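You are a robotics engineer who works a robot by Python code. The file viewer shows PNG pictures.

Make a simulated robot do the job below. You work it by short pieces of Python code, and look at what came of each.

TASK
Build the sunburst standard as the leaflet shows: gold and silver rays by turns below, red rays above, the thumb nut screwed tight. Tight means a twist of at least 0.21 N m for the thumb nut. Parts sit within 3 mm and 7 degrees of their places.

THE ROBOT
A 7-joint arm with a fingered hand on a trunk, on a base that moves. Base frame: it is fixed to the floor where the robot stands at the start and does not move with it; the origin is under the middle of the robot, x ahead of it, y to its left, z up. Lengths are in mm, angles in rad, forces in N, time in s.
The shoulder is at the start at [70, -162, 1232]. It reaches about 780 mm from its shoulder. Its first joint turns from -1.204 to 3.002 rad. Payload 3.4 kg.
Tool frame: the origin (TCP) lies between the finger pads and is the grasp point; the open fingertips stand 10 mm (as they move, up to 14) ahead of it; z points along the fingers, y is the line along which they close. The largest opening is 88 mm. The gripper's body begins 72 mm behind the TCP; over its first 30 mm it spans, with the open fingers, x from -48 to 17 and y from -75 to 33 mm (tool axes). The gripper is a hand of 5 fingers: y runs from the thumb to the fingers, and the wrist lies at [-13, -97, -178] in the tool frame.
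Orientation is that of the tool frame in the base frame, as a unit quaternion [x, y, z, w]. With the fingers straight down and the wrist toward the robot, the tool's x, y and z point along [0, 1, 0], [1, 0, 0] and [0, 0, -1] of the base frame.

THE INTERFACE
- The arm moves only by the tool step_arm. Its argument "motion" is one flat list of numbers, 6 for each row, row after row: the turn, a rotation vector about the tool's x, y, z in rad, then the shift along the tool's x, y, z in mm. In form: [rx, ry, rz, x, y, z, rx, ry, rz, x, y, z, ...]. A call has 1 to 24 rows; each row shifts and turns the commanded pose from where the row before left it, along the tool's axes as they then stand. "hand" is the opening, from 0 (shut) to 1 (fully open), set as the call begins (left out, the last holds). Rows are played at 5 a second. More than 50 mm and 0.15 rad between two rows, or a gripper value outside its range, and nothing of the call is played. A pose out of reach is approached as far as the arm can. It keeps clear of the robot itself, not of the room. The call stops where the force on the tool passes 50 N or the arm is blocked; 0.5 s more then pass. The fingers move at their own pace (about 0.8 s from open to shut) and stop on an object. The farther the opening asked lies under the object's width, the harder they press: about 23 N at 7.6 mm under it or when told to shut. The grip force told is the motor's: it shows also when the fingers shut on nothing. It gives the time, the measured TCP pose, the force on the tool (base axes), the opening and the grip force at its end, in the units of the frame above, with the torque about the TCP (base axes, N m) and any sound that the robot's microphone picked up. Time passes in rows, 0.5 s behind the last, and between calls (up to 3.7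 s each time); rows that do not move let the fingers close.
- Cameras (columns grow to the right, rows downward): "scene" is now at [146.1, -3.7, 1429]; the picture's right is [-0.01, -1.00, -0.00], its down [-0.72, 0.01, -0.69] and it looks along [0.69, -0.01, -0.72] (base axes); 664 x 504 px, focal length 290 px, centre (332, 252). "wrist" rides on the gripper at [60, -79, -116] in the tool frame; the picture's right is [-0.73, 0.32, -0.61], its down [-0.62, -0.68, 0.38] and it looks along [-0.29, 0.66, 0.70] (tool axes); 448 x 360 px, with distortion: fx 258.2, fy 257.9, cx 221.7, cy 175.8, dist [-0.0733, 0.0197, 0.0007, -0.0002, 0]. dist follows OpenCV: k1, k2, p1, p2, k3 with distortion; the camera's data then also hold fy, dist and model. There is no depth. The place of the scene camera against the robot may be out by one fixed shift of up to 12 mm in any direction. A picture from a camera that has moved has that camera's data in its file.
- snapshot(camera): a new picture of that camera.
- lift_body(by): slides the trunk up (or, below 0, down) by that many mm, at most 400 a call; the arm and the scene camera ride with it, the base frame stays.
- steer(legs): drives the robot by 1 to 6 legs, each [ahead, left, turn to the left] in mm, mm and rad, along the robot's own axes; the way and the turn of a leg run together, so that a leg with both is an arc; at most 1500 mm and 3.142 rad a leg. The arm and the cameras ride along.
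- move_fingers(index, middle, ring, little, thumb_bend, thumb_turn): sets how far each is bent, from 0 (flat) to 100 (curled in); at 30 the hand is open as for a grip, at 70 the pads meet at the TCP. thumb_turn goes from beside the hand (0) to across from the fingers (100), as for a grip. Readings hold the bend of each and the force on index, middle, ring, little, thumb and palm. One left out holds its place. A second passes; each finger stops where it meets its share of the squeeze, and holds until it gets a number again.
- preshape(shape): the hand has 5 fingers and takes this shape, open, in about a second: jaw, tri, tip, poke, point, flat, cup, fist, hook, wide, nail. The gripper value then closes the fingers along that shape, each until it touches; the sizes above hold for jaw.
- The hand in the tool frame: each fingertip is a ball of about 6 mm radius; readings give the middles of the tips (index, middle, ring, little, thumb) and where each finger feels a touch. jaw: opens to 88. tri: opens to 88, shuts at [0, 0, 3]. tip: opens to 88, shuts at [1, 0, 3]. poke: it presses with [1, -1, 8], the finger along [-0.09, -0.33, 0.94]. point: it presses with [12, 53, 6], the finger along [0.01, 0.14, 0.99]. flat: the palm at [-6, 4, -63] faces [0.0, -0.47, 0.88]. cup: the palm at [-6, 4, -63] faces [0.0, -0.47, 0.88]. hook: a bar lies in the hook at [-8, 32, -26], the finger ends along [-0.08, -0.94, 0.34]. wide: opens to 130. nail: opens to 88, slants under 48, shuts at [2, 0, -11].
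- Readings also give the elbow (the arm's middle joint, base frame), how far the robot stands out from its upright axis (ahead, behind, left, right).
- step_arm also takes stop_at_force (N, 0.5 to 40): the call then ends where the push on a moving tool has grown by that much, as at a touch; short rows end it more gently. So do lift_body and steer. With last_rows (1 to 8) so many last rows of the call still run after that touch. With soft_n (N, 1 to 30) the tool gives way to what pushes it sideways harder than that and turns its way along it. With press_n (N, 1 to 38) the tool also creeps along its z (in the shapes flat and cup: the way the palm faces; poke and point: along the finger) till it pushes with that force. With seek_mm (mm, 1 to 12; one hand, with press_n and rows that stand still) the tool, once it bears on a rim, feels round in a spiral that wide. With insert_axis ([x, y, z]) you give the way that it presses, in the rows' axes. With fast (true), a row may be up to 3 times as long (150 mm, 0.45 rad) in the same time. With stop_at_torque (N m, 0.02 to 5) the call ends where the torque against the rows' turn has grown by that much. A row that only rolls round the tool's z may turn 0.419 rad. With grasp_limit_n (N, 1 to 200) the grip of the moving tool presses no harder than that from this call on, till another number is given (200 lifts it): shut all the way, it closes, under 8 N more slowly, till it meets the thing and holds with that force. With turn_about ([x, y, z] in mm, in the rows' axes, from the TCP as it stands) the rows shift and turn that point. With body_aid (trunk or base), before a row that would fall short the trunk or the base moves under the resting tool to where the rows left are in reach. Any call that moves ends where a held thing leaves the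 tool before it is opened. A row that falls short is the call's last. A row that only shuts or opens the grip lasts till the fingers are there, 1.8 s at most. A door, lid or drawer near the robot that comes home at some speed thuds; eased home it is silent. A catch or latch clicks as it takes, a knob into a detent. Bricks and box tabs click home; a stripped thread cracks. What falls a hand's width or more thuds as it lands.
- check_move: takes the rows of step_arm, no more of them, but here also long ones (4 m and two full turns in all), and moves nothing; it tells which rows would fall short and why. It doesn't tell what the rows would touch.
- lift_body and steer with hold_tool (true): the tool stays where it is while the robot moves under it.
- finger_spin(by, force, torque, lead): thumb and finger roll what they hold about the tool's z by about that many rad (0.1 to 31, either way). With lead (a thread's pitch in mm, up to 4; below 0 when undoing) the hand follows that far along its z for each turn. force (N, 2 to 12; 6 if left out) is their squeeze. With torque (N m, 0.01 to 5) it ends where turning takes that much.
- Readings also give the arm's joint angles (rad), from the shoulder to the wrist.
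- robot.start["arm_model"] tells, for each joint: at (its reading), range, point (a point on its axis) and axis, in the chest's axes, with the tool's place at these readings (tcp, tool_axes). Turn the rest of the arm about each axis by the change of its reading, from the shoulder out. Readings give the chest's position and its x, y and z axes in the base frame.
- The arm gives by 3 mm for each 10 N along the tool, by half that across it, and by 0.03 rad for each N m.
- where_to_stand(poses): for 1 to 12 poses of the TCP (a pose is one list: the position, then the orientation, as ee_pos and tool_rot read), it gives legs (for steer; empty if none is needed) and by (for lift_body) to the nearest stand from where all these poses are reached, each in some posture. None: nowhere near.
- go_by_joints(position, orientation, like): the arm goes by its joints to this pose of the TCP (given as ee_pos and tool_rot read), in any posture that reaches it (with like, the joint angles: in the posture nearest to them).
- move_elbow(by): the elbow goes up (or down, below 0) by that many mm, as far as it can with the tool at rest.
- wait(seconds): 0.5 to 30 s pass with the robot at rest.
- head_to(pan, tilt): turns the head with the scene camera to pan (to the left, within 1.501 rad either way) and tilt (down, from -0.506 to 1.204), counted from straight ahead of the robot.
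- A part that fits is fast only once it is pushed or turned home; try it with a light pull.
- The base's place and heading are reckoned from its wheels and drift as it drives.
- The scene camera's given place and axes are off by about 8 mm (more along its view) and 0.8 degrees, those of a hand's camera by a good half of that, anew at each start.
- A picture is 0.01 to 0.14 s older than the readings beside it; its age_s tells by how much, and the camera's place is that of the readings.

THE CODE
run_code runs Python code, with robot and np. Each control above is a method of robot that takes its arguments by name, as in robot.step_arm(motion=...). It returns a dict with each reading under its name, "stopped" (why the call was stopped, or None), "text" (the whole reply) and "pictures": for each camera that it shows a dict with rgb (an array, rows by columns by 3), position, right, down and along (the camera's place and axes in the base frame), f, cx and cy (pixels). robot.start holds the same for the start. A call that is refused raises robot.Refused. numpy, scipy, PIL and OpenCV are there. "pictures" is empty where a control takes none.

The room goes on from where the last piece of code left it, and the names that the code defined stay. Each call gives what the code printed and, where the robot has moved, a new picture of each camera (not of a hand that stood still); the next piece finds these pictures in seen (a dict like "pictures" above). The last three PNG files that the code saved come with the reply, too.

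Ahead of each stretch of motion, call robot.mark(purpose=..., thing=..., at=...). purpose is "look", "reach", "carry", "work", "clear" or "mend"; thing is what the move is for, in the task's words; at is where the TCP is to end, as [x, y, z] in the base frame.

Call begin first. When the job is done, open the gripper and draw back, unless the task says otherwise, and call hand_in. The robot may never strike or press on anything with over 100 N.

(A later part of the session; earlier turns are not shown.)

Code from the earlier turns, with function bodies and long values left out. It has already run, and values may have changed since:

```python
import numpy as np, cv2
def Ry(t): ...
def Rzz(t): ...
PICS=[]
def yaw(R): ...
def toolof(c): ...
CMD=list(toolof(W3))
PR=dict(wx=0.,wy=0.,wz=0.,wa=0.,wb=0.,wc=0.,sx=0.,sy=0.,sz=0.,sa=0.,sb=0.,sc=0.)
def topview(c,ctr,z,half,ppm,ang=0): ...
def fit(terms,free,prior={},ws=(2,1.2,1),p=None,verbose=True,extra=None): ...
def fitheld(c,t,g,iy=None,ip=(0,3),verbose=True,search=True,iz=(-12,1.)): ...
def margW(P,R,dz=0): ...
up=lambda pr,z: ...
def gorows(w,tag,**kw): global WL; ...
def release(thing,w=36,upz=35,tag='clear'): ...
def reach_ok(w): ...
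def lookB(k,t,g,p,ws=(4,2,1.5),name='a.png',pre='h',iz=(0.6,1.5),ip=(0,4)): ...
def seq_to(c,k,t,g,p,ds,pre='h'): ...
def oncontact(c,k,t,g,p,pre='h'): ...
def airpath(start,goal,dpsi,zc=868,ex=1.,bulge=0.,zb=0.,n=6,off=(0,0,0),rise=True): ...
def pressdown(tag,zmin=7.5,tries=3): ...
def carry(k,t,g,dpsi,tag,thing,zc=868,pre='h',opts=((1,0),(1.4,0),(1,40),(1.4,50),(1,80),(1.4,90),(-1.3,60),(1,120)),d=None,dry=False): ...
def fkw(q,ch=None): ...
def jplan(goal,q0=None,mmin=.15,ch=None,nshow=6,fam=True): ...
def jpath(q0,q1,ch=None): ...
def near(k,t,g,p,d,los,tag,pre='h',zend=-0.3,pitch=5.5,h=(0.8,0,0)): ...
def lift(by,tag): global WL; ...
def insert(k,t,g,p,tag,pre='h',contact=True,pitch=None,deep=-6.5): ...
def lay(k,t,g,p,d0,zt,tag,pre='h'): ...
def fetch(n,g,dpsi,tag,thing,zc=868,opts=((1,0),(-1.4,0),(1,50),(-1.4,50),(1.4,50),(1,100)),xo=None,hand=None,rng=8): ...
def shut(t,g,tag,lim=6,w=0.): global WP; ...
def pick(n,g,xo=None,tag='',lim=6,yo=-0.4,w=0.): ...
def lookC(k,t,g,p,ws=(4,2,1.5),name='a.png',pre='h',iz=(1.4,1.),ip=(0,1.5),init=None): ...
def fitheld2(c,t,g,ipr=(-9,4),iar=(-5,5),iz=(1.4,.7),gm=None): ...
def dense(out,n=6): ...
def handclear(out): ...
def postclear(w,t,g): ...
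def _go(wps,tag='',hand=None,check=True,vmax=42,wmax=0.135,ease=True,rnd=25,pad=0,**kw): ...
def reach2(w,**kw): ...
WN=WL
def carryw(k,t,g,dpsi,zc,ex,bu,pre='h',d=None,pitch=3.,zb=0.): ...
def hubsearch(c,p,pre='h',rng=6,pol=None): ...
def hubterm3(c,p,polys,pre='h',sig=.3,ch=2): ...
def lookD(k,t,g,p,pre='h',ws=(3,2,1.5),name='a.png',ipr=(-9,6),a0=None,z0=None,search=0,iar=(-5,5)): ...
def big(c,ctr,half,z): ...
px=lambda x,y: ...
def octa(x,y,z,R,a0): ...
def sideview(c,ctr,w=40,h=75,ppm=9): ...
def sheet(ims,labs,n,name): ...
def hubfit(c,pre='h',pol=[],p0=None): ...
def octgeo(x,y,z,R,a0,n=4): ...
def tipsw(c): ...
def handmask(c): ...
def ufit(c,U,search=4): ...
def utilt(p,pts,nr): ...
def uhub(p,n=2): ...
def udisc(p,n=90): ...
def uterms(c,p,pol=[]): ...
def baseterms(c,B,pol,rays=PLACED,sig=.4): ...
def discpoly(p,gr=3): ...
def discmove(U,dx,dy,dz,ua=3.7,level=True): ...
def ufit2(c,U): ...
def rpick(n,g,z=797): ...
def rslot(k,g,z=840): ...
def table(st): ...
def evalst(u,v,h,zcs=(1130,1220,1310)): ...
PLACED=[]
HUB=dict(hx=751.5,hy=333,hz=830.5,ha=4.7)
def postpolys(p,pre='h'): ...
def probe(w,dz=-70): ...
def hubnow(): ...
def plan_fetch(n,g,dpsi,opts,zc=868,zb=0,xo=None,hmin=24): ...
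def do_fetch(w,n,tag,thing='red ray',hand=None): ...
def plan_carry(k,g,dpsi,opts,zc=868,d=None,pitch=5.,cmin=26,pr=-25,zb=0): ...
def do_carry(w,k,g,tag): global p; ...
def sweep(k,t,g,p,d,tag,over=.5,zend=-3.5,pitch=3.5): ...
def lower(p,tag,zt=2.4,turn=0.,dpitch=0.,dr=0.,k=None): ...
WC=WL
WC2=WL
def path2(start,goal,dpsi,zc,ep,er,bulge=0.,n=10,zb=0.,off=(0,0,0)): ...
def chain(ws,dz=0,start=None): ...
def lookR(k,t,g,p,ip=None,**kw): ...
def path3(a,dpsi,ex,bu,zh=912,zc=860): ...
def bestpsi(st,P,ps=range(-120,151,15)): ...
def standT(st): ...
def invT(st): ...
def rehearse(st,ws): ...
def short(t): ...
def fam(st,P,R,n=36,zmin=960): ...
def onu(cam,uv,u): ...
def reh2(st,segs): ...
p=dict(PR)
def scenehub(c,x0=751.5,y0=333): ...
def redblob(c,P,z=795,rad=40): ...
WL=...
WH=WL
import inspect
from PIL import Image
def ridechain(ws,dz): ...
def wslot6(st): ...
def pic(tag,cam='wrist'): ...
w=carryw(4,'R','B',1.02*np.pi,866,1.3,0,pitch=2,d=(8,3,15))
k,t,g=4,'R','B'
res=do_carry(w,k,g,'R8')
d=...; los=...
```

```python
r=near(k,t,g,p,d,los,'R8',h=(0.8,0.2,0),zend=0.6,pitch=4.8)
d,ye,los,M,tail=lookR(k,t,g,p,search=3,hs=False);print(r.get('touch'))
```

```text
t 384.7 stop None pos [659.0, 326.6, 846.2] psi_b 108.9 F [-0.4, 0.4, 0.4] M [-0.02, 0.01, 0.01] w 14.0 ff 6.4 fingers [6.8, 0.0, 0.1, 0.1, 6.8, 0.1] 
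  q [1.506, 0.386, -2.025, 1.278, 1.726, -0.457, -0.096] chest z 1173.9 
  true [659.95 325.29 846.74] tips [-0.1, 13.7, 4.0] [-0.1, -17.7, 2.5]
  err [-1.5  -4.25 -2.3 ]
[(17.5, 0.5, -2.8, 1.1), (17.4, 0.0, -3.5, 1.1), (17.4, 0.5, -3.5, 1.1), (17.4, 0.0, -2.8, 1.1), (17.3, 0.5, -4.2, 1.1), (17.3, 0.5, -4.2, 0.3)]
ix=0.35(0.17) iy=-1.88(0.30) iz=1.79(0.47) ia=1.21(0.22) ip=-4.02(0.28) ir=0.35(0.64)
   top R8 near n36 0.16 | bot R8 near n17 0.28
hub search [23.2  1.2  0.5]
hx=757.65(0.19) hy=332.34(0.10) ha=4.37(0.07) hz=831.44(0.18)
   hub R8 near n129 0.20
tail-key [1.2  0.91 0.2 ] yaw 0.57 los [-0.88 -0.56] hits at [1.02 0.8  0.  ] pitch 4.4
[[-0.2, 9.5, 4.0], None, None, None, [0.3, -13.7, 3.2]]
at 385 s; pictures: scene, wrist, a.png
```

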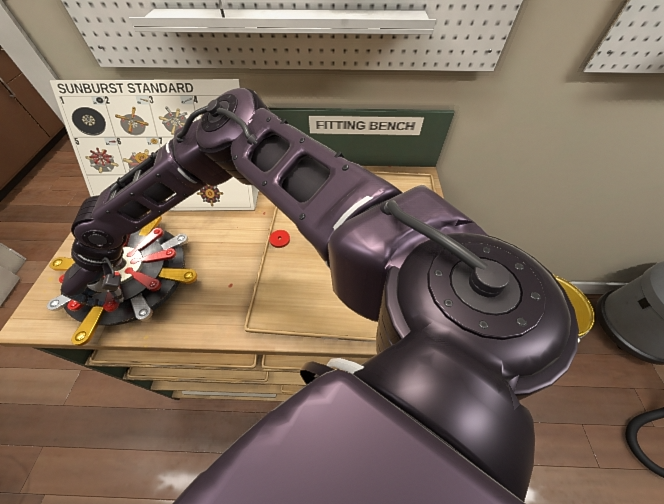

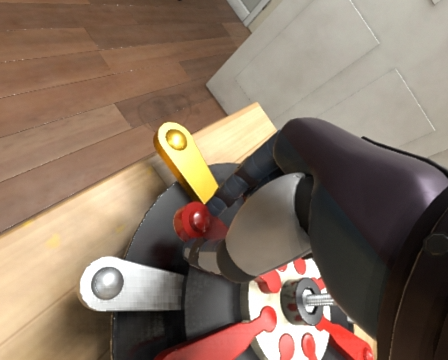

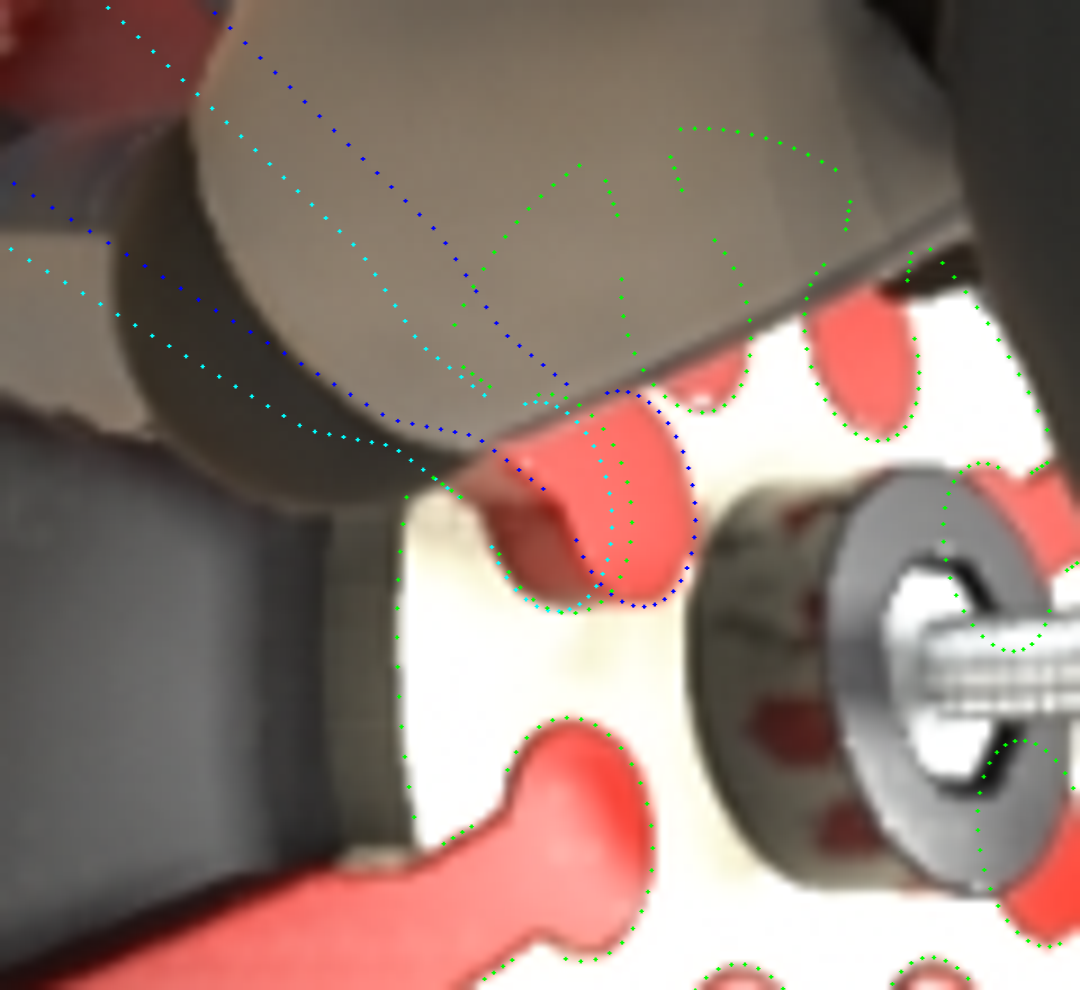

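```python
r=sweep(k,t,g,p,d,'R8',over=.4)
d,ye,los,M,tail=lookR(k,t,g,p,search=3,hs=False);print(r.get('touch'))
```

```text
t 385.9 stop None pos [658.6, 326.9, 841.7] psi_b 108.2 F [0.6, -0.1, -0.1] M [0.03, 0.03, 0.0] w 13.9 ff 6.2 fingers [6.6, 0.1, 0.0, 0.0, 6.7, 0.0] 
  q [1.513, 0.374, -2.056, 1.283, 1.674, -0.426, -0.028] chest z 1173.9 
  true [660.94 328.08 841.69] tips [-0.1, 13.7, 4.0] [-0.1, -17.7, 2.5]
  err [-1.38 -3.11 -2.61]
[(17.5, 2.0, -3.5, 1.2), (17.4, 1.5, -2.8, 1.2), (17.3, 1.0, -2.8, 1.2), (17.2, 1.5, -3.5, 0.4), (17.1, 1.0, -2.8, 0.4), (17.1, 1.5, -3.5, 1.2)]
ix=0.69(0.18) iy=-2.04(0.31) iz=1.60(0.48) ia=1.57(0.21) ip=-3.47(0.27) ir=0.96(0.66)
   top R8 sweep n37 0.18 | bot R8 sweep n11 0.93
hub search [23.1 -0.9  1.2]
hx=757.97(0.22) hy=334.24(0.10) ha=4.33(0.09) hz=830.30(0.19)
   hub R8 sweep n124 0.25
tail-key [ 0.47  0.72 -1.76] yaw 0.23 los [-0.92 -0.57] hits at [2.1  1.72 0.  ] pitch 2.9
[[0.1, 8.8, 4.0], None, None, None, [-0.6, -12.5, 2.9]]
at 386 s; pictures: scene, wrist, a.png
```

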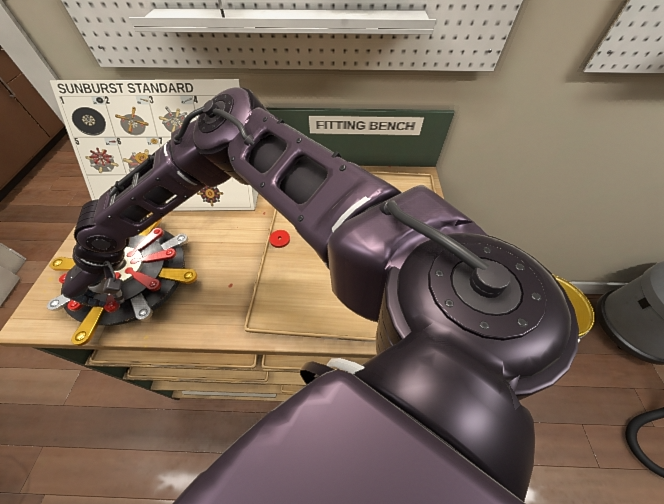

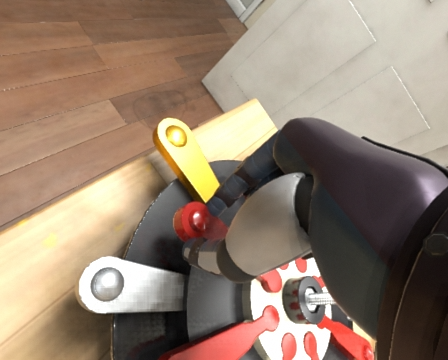

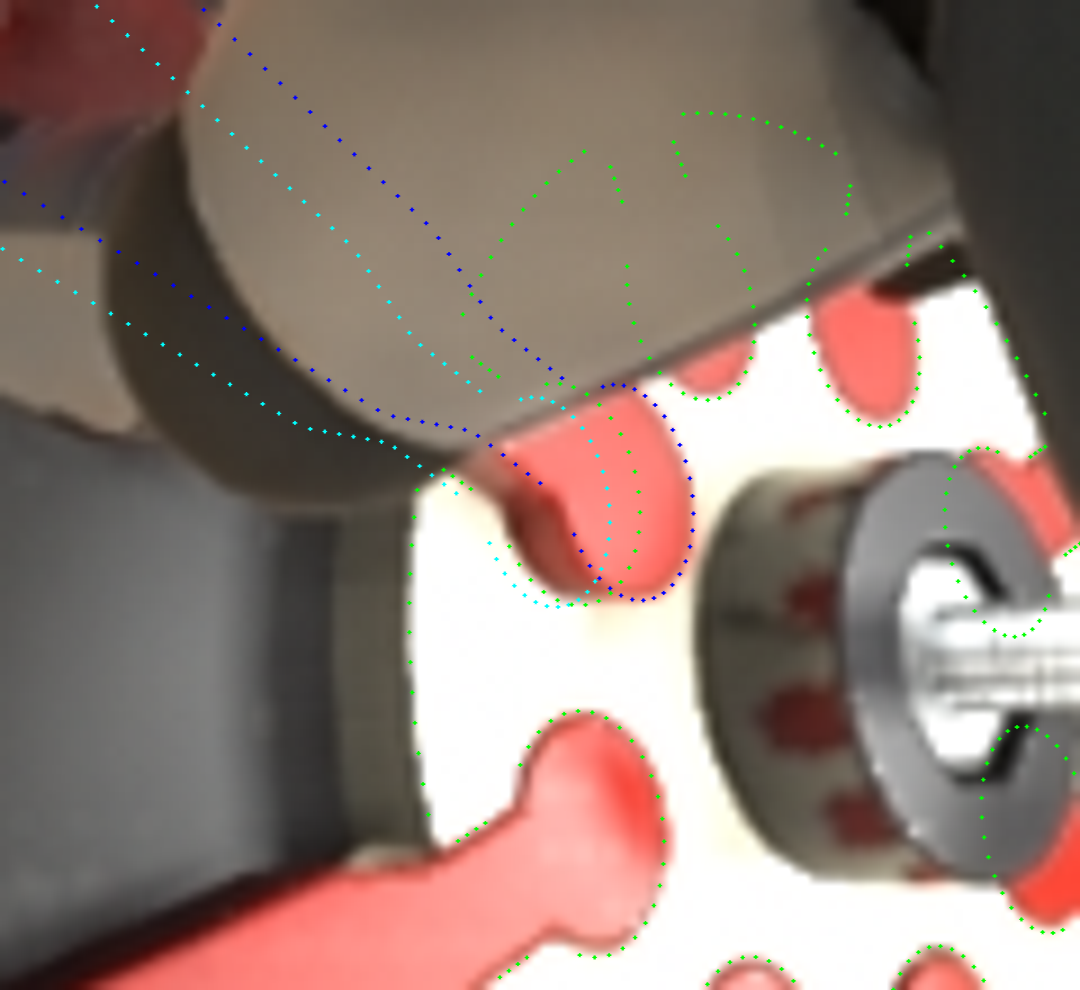

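```python
p['hz']=830.8
r=lower(p,'R8',zt=3.0,dpitch=1.5,turn=-.5)
d,ye,los,M,tail=lookR(k,t,g,p,search=3,hs=False)
```

```text
t 387.3 stop None pos [660.1, 327.9, 833.3] psi_b 107.7 F [-0.7, -0.3, 0.2] M [0.02, -0.04, 0.01] w 13.1 ff 6.0 fingers [6.9, 0.0, 0.1, 0.0, 6.9, 0.1] 
  q [1.478, 0.368, -2.026, 1.244, 1.714, -0.442, -0.08] chest z 1173.9 
  true [661.09 327.14 833.6 ] tips [-0.1, 13.7, 4.0] [1.0, -17.1, 3.2]
  err [-1.18 -4.9  -2.8 ]
[[-0.1, 9.0, 4.1], None, None, None, [0.5, -12.7, 3.6]]
[(15.2, 0.0, -0.5, 1.5), (15.2, -0.5, -0.5, 1.5), (15.2, -0.5, 0.2, 1.5), (15.2, -1.0, 0.2, 1.5), (15.1, 4.5, -0.5, 1.5), (14.9, -1.0, 1.0, 1.5)]
ix=0.88(0.17) iy=-1.92(0.32) iz=2.04(0.48) ia=0.32(0.24) ip=0.12(0.28) ir=-0.93(0.73)
   top R8 lay n40 0.18 | bot R8 lay n10 0.31
hub search [23.1  0.5 -2.3]
hx=758.28(0.20) hy=332.02(0.10) ha=4.98(0.09) hz=830.32(0.17)
   hub R8 lay n115 0.19
tail-key [ 0.39  0.6  -7.54] yaw -2.03 los [-0.92 -0.54] hits at [7.32 4.69 0.  ] pitch 0.5
at 387 s; pictures: scene, wrist, a.png
```

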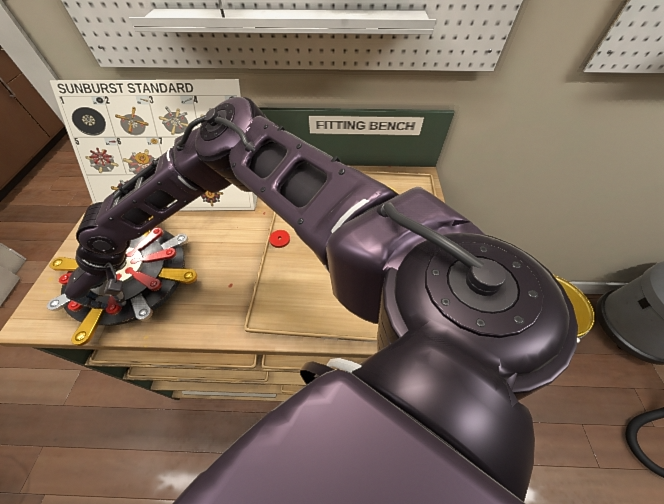

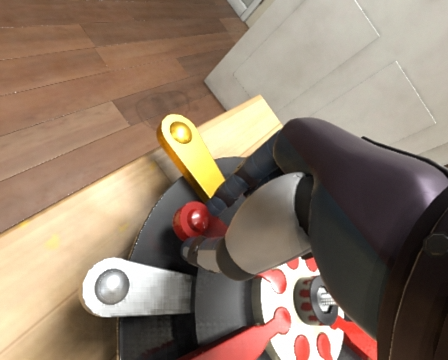

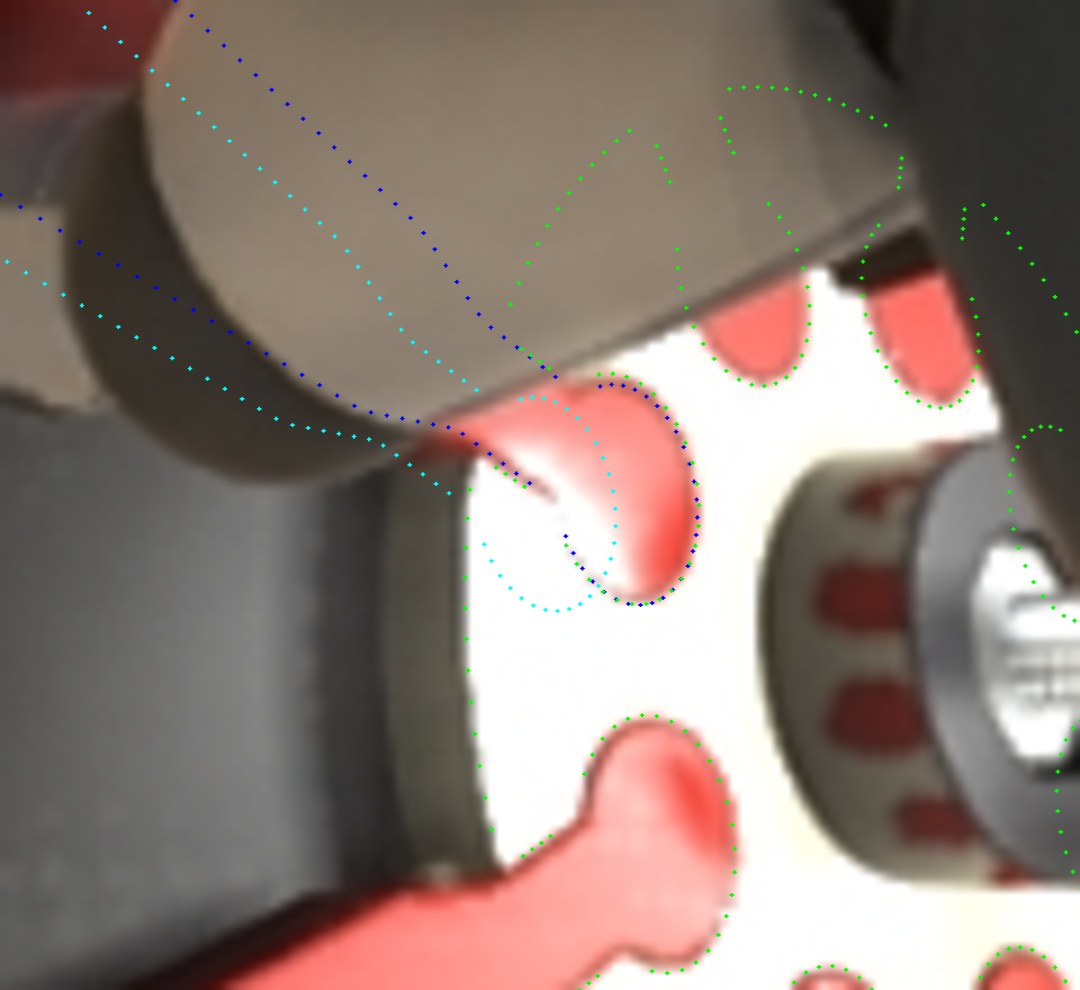

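```python
robot.mark(purpose='work',thing='red ray',at=[float(x) for x in CMD[0]+[0,2,0]])
p['hz']=830.8
r=lower(p,'R8 trim',zt=toolof(WL)[0][2]-830.8,turn=-1.2)
d,ye,los,M,tail=lookR(k,t,g,p,search=3,hs=False)
```

```text
t 388.2 stop None pos [658.4, 329.9, 834.4] psi_b 106.6 F [0.9, 0.1, -0.7] M [0.01, 0.03, -0.05] w 13.3 ff 5.9 fingers [6.8, 0.1, 0.0, 0.0, 6.9, 0.0] 
  q [1.485, 0.36, -2.042, 1.246, 1.691, -0.431, -0.028] chest z 1173.9 
  true [658.78 329.13 833.01] tips [-0.1, 13.7, 4.0] [-1.2, -17.0, 3.0]
  err [-3.4  -4.94 -3.39]
[[0.2, 8.8, 4.1], None, None, None, [1.5, -13.3, 3.5]]
[(15.3, -1.5, 0.2, 1.7), (15.2, -1.5, 0.2, 0.9), (15.2, -1.0, 0.2, 1.7), (15.0, -2.0, 1.0, 1.7), (15.0, -1.5, 1.0, 1.7), (14.9, -1.0, 1.0, 0.9)]
ix=0.89(0.17) iy=-1.92(0.31) iz=1.97(0.47) ia=-0.30(0.22) ip=0.38(0.29) ir=-0.88(0.66)
   top R8 trim lay n42 0.19 | bot R8 trim lay n11 0.70
hub search [23.  -3.  -0.2]
hx=756.30(0.21) hy=331.95(0.09) ha=4.91(0.09) hz=829.76(0.17)
   hub R8 trim lay n117 0.25
tail-key [ 0.65  0.71 -7.3 ] yaw -3.82 los [-0.93 -0.52] hits at [7.45 4.5  0.  ] pitch 0.3
at 388 s; pictures: scene, wrist, a.png
```

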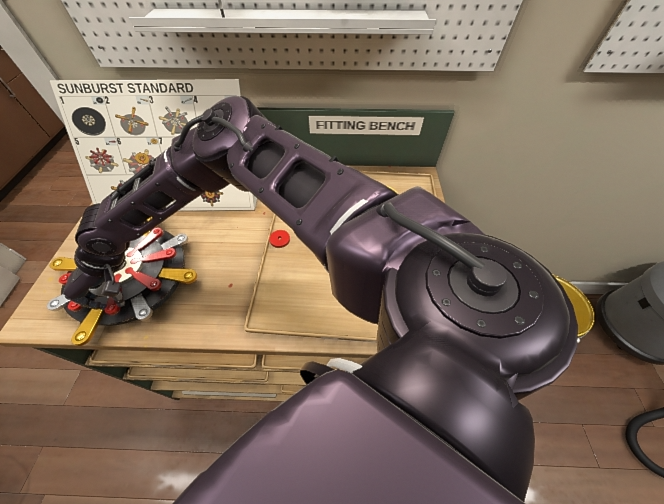

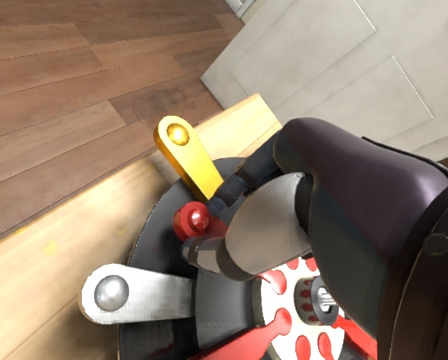

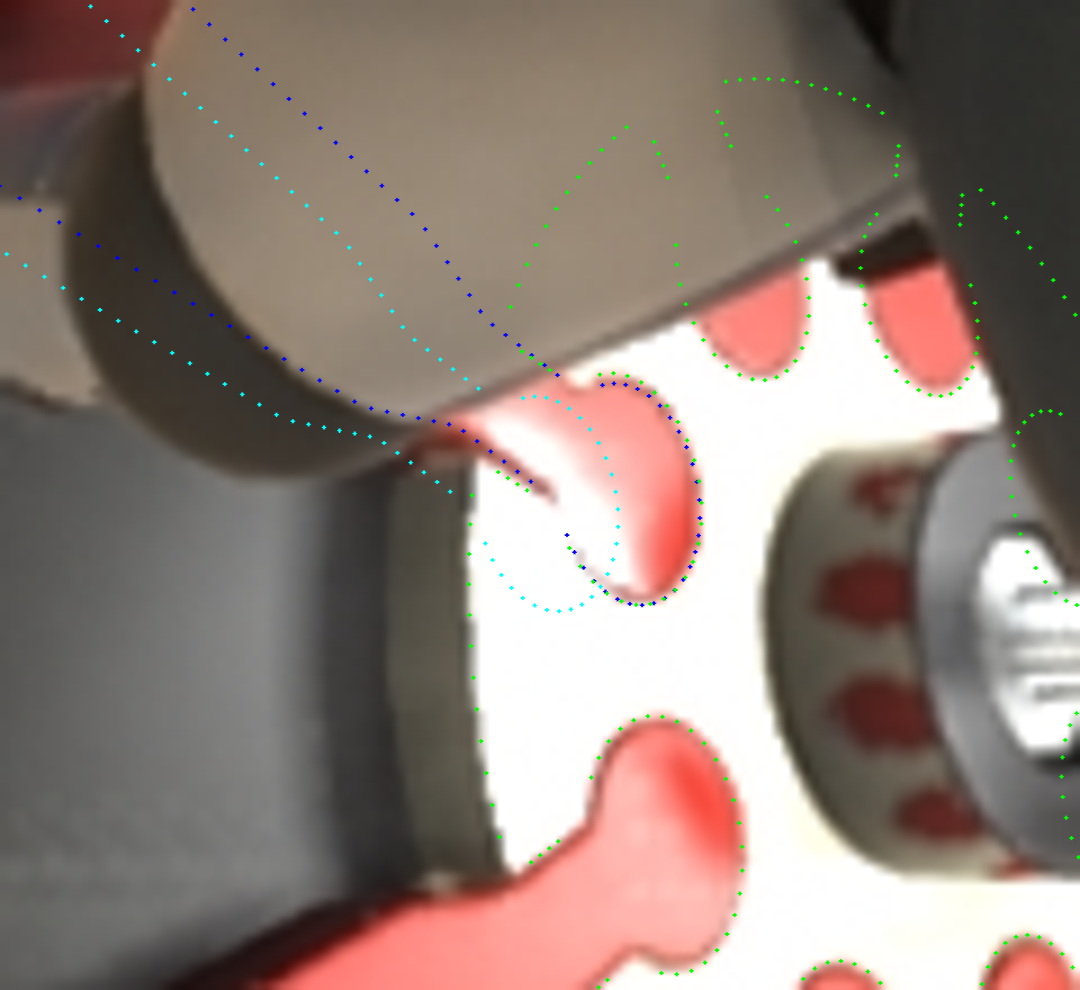

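```python
ims=[]
for tg in ('R7 over','R7 near','R7 lay','R7 clear'):
    c_=pic(tg);p_=dict(PR);p_.update(hx=754.3,hy=332,hz=830.8,ha=4)
    pol=postpolys(p_);hubsearch(c_,p_,'h',3,pol);fit([hubterm3(c_,p_,postpolys(p_),'h',ch=1)],['hx','hy','ha','hz'],{'hz':(830.8,2)},p=p_,ws=(3,2,1.2))
    im=topview(c_,[p_['hx'],p_['hy']],p_['hz']+13.5,20,12,ang=np.radians(3.7));im=im if isinstance(im,Image.Image) else Image.fromarray(im)
    from PIL import ImageDraw
    dr=ImageDraw.Draw(im)
    for kk in range(16):
        a_=np.radians(22.5*kk);dr.line([240+150*np.cos(a_),240+150*np.sin(a_),240+230*np.cos(a_),240+230*np.sin(a_)],fill=(0,255,0) if kk%2==0 else (0,128,255))
    ims.append(im)
o=Image.new('RGB',(960,960))
for i,im in enumerate(ims):o.paste(im,(480*(i%2),480*(i//2)))
o.save('a.png')
im=topview(c_,[p_['hx'],p_['hy']],817,170,3.2,ang=np.radians(3.7));im=im if isinstance(im,Image.Image) else Image.fromarray(im);dr=ImageDraw.Draw(im);m_=170*3.2
for kk in range(8):
    a_=np.radians(22.5+45*kk);dr.line([m_+300*np.cos(a_),m_+300*np.sin(a_),m_+540*np.cos(a_),m_+540*np.sin(a_)],fill=(0,128,255))
im.save('b.png')
```

```text
hub search [23.1 -0.2  0.5]
hx=753.90(0.04) hy=332.20(0.02) ha=3.61(0.03) hz=831.90(0.08)
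   hub R7 over n261 0.26
hub search [23.  -0.2  0.5]
hx=754.73(0.04) hy=332.75(0.02) ha=3.74(0.03) hz=830.14(0.06)
   hub R7 near n268 0.27
hub search [24.1 -0.2  1.2]
hx=754.07(0.03) hy=333.53(0.02) ha=4.15(0.03) hz=830.21(0.06)
   hub R7 lay n275 0.26
hub search [24.2  0.5 -0.9]
hx=754.14(0.04) hy=330.99(0.02) ha=4.42(0.03) hz=831.17(0.09)
   hub R7 clear n299 0.22
at 388 s; pictures: a.png, b.png
```

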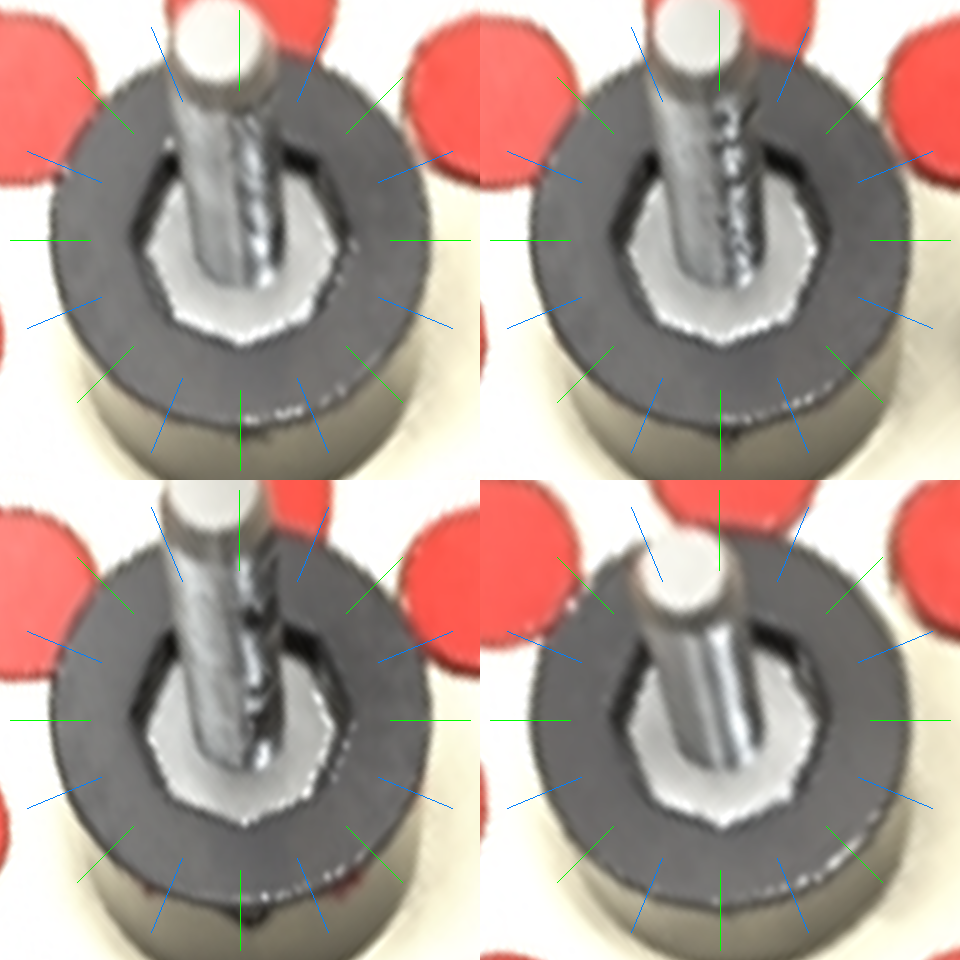

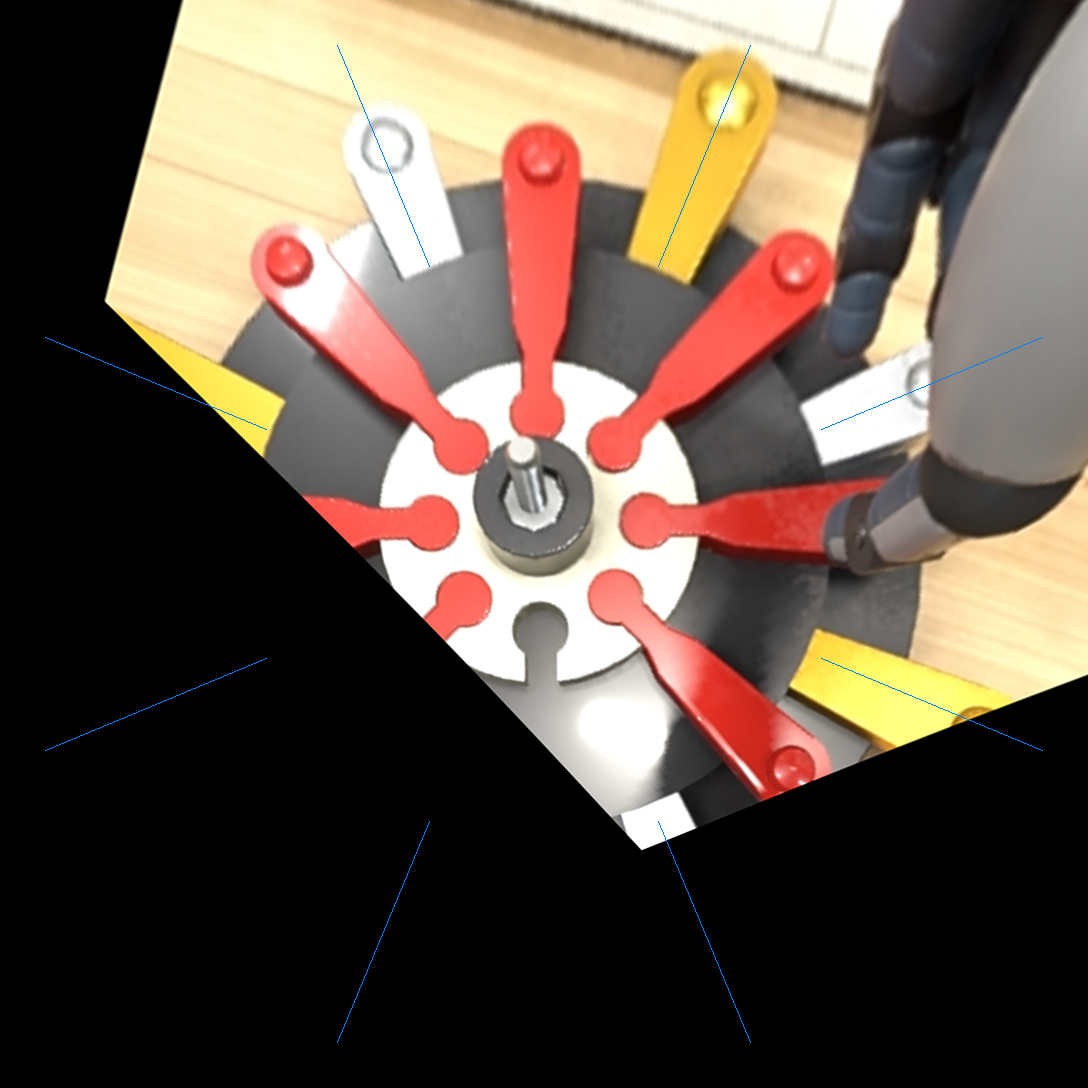

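```python
p['hz']=830.8
r=lower(p,'R8 trim2',zt=toolof(WL)[0][2]-830.8+.2,turn=-1.1)
d,ye,los,M,tail=lookR(k,t,g,p,search=3,hs=False)
```

```text
t 388.9 stop None pos [659.3, 332.2, 832.0] psi_b 105.1 F [0.7, -1.5, 0.6] M [-0.01, 0.01, 0.02] w 13.3 ff 6.0 fingers [6.8, 0.0, 0.1, 0.0, 6.9, 0.0] 
  q [1.494, 0.353, -2.059, 1.248, 1.663, -0.419, 0.035] chest z 1173.9 
  true [659.23 330.32 833.22] tips [-0.1, 13.7, 4.0] [-1.2, -17.0, 3.0]
  err [-2.92 -5.63 -3.39]
[[-0.4, 8.7, 4.1], None, None, None, [0.5, -13.4, 2.6]]
[(15.9, -1.0, 1.0, 1.7), (15.6, -1.0, 1.8, 1.7), (15.5, 0.5, 1.0, 1.7), (15.4, 0.0, 1.8, 1.7), (15.3, 1.0, -1.2, 1.7), (15.3, -0.5, 1.0, 1.7)]
ix=0.91(0.16) iy=-1.92(0.31) iz=1.93(0.47) ia=0.10(0.24) ip=1.04(0.29) ir=-0.82(0.70)
   top R8 trim2 lay n42 0.14 | bot R8 trim2 lay n11 0.43
hub search [23.1 -0.2 -0.2]
hx=756.67(0.22) hy=331.49(0.09) ha=4.31(0.09) hz=830.49(0.18)
   hub R8 trim2 lay n116 0.26
tail-key [ 0.53  0.73 -7.14] yaw -4.36 los [-0.94 -0.51] hits at [7.26 4.37 0.  ] pitch -0.2
at 389 s; pictures: scene, wrist, a.png
```

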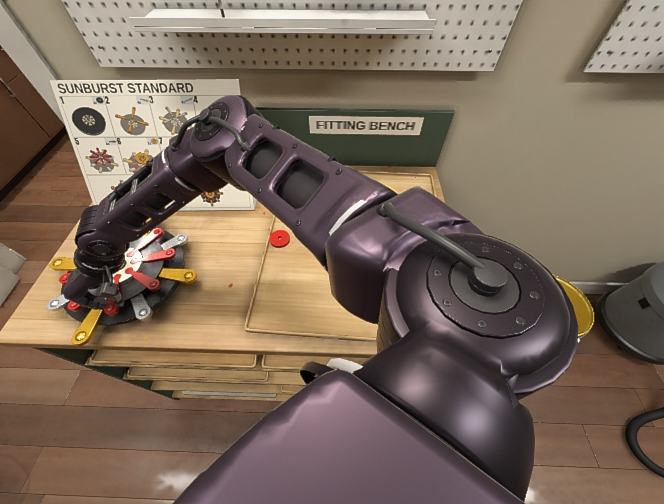

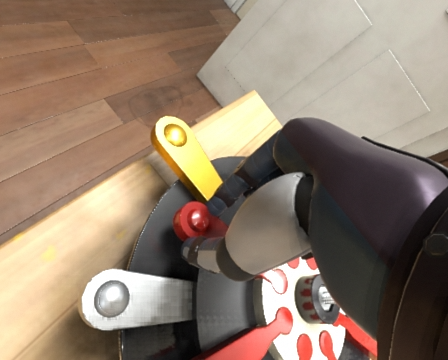

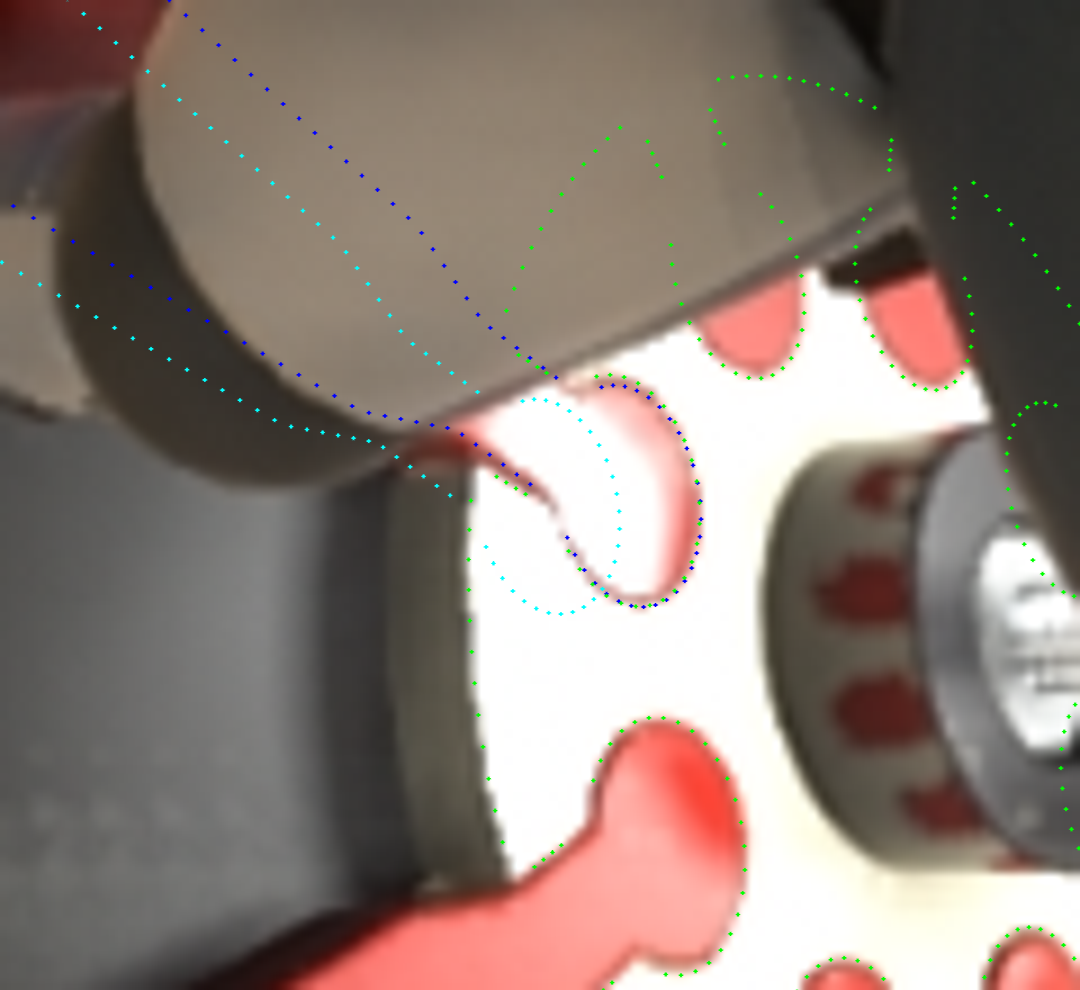

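```python
Pt,Rt=toolof(WL);H_=np.array([tail[0],tail[1],0.]);w=[]
for f in (.35,.7,1.):
    Q=Rzz(np.radians(4.0*f));w.append((CMD[0]+(H_+Q@(Pt-H_)-Pt)+[0,.35*min(1,2*f),0],Q@CMD[1]))
r=gorows(w,'R8 centre')
d,ye,los,M,tail=lookR(k,t,g,p,search=3,hs=False)
```

```text
t 389.8 stop None pos [657.7, 327.1, 833.9] psi_b 109.2 F [0.9, -0.9, -0.6] M [0.03, 0.0, -0.02] w 13.3 ff 5.9 fingers [6.8, 0.0, 0.1, 0.0, 6.7, 0.0] 
  q [1.456, 0.377, -1.986, 1.229, 1.751, -0.468, -0.161] chest z 1173.9 
  true [659.45 327.84 834.03] tips [-0.1, 13.7, 4.0] [1.1, -16.4, 3.1]
  err [-2.72 -3.84 -2.58]
[(15.4, -2.0, 1.0, 1.7), (15.1, -1.0, 0.2, 1.7), (15.1, -2.0, 0.2, 1.7), (14.9, -1.5, 1.0, 1.7), (14.9, -1.5, 0.2, 1.7), (14.9, -1.0, -0.5, 1.7)]
ix=0.82(0.17) iy=-1.62(0.32) iz=2.39(0.48) ia=-0.51(0.23) ip=0.72(0.29) ir=-0.96(0.68)
   top R8 centre n41 0.15 | bot R8 centre n9 0.48
hub search [22.9  0.5  2.6]
hx=756.18(0.20) hy=333.02(0.10) ha=4.48(0.09) hz=831.13(0.17)
   hub R8 centre n118 0.27
tail-key [-0.21  0.34 -7.98] yaw -1.05 los [-0.9  -0.57] hits at [6.95 4.89 0.  ] pitch 0.3
at 390 s; pictures: scene, wrist, a.png
```

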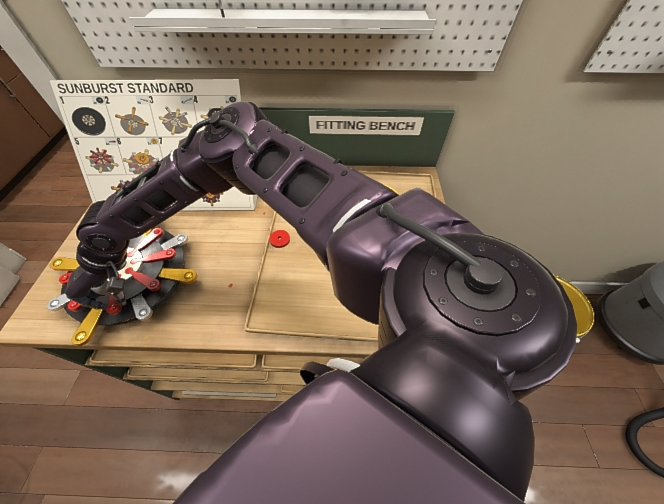

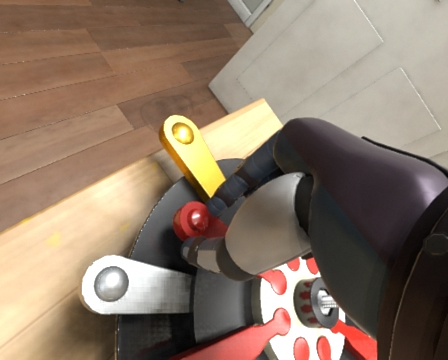

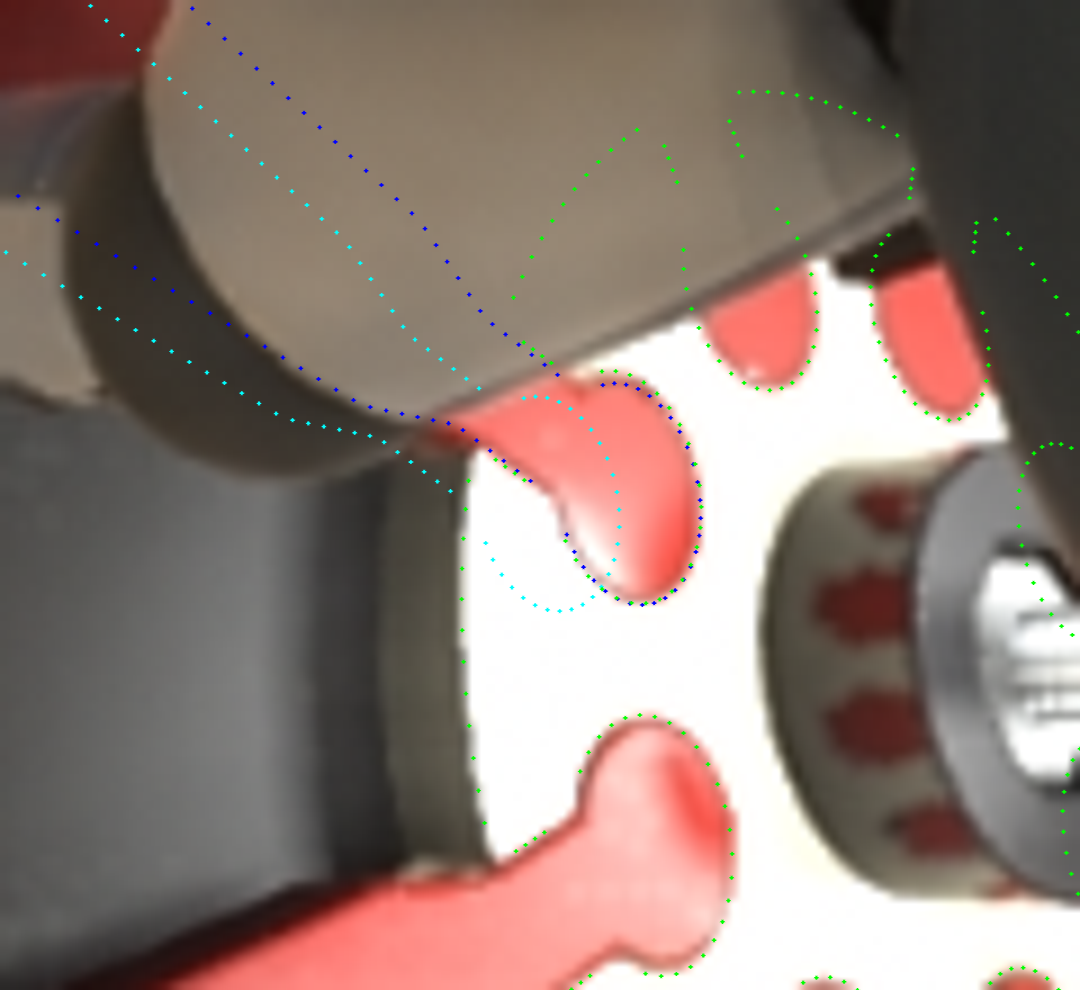

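```python
r=release('red ray',w=36,upz=50,tag='R8 clear')
PLACED.append((4,'R'));PR.update(hx=756.5,hy=332.3);p_=hubnow();print(HUB)
Image.fromarray(WL['rgb']).resize((1344,1080),Image.BICUBIC).save('a.png')
tags=[x['tag'] for x in PICS if x['cam']=='wrist'];print(tags[-45:])
```

```text
t 391.9 stop None pos [660.0, 328.9, 882.5] psi_b 109.2 F [-0.4, 0.2, -0.8] M [0.02, -0.02, -0.03] w 36.6 ff 0.2 fingers [0.0, 0.1, 0.0, 0.0, 0.1, 0.0] 
  q [1.6, 0.405, -2.032, 1.342, 1.751, -0.497, -0.065] chest z 1169.9 
  true [659.44 326.67 882.63] tips [0.1, 23.9, 3.4] [-0.2, -24.3, 1.9]
  err [-2.74 -5.01 -3.98]
hub search [22.3 -0.5  0.2]
hx=755.75(0.18) hy=331.87(0.09) ha=4.58(0.07) hz=830.89(0.23)
   hub R8 clear n150 0.24
{'hx': 754.5, 'hy': 332.0, 'hz': 830.8, 'ha': np.float64(4.580535323884874)}
['r4 press', 'r4 shut', 'r4 over', 'r4 near', 'r4 in', 'r4 lay', 'r4 clear', 'r5 hover', 'r5 down', 'r5 press', 'r5 shut', 'r5 over', 'r5 near', 'r5 in', 'r5 lay', 'r5 clear', 'drive3', 'r7 mid', 'trunk', 'r7 high', 'r7 hover', 'R7 hover', 'R7 down', 'R7 down2', 'R7 press', 'R7 shut', 'R7 up', 'R7 over', 'R7 near', 'R7 sweep', 'R7 lay', 'R7 clear', 'R8 high', 'R8 hover', 'R8 down', 'R8 press', 'R8 shut', 'R8 over', 'R8 near', 'R8 sweep', 'R8 lay', 'R8 trim lay', 'R8 trim2 lay', 'R8 centre', 'R8 clear']
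at 392 s; pictures: scene, wrist, a.png
```

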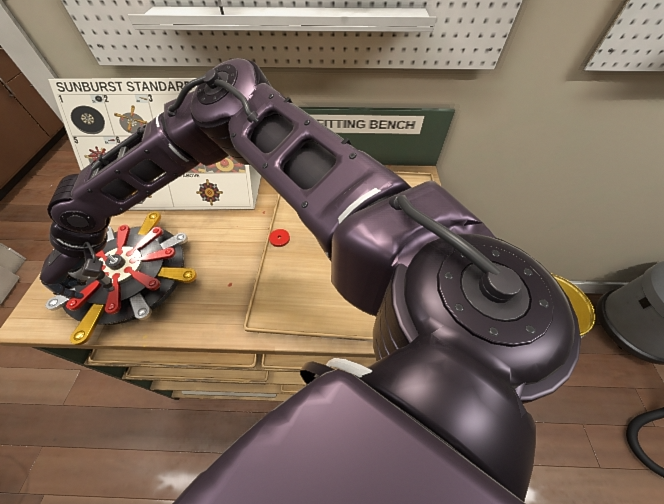

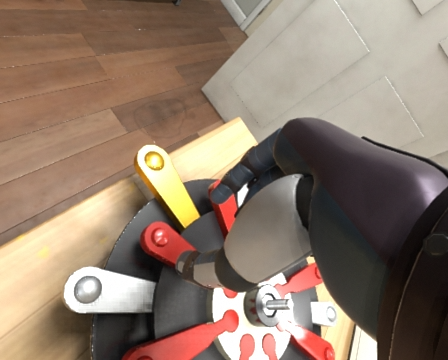

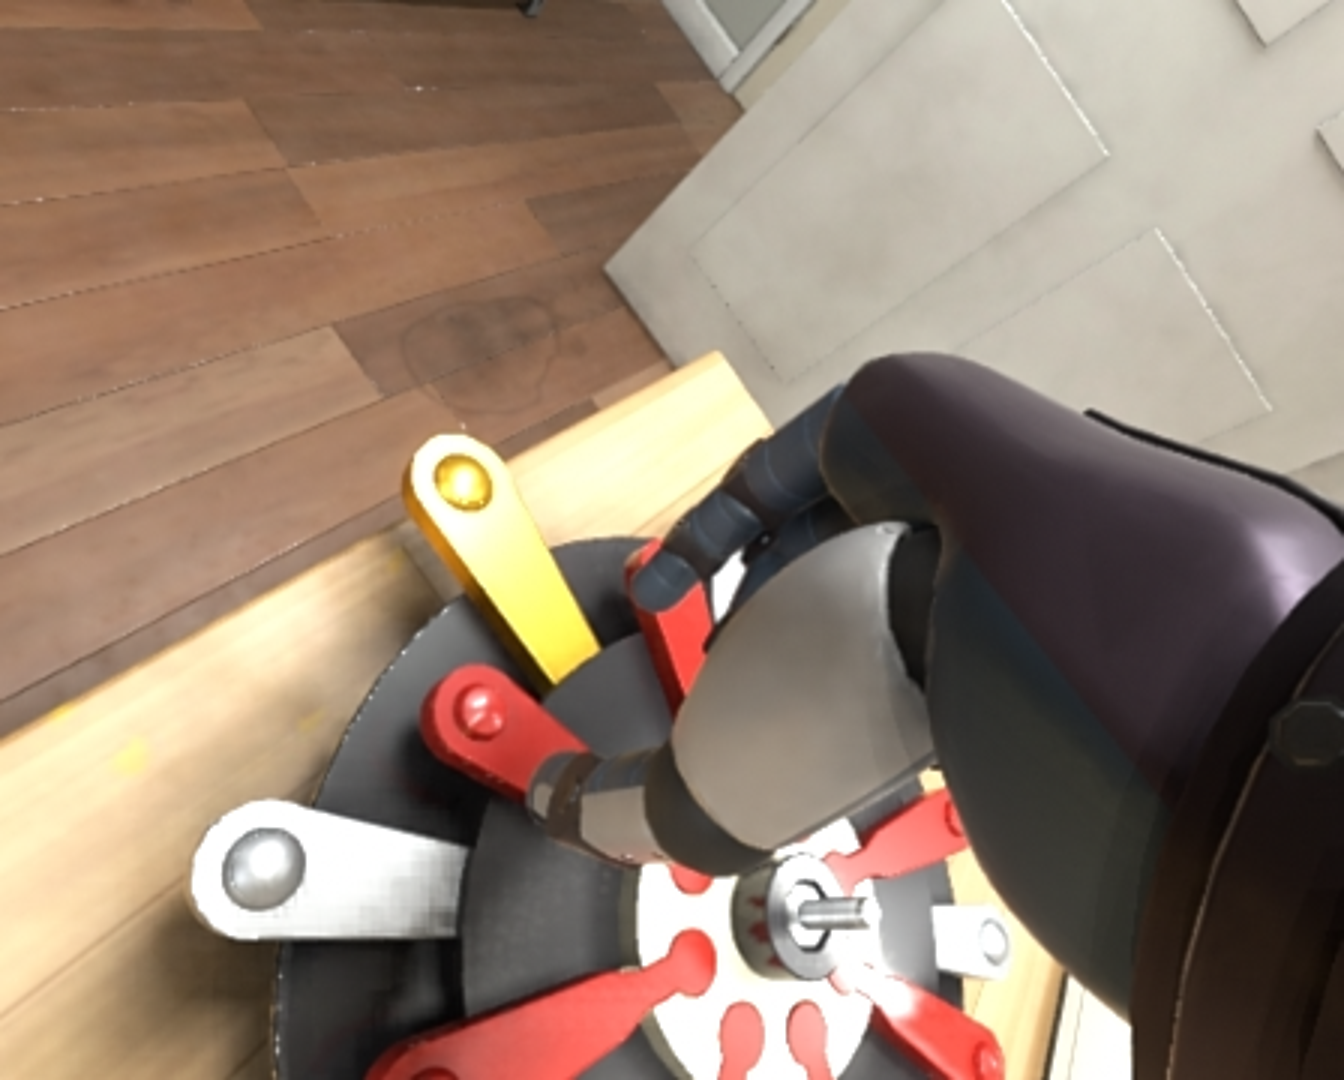

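```python
o=Image.new('RGB',(448*3,360*3))
for i,c_ in enumerate([pic('r7 mid'),pic('trunk'),pic('r7 high'),pic('r7 hover'),WC,WC2,WH,WN,pic('R8 high')]):
    o.paste(Image.fromarray(c_['rgb']),(448*(i%3),360*(i//3)));print(i,c_['tag'],toolof(c_)[0],np.degrees(yaw(toolof(c_)[1])))
o.save('a.png')
```

```text
0 r7 mid [ 769.76 -189.05  882.6 ] 40.27522563828138
1 trunk [ 770.42 -189.13  883.76] 40.326204687543495
2 r7 high [ 888.59 -385.15  970.24] -17.813878725816355
3 r7 hover [ 889.38 -383.86  831.44] -17.85638647312557
4 r6 hover [ 756.01 -289.43  822.77] -6.671493222803901
5 r6 shut [ 759.9  -295.76  794.89] -6.801962126024157
6 r7 high [ 888.59 -385.15  970.24] -17.813878725816355
7 s4 hover [ 709.17 -370.36  819.75] -112.41978550549062
8 R8 high [ 875.28 -398.66  912.49] -90.43186368573667
at 392 s; pictures: a.png
```

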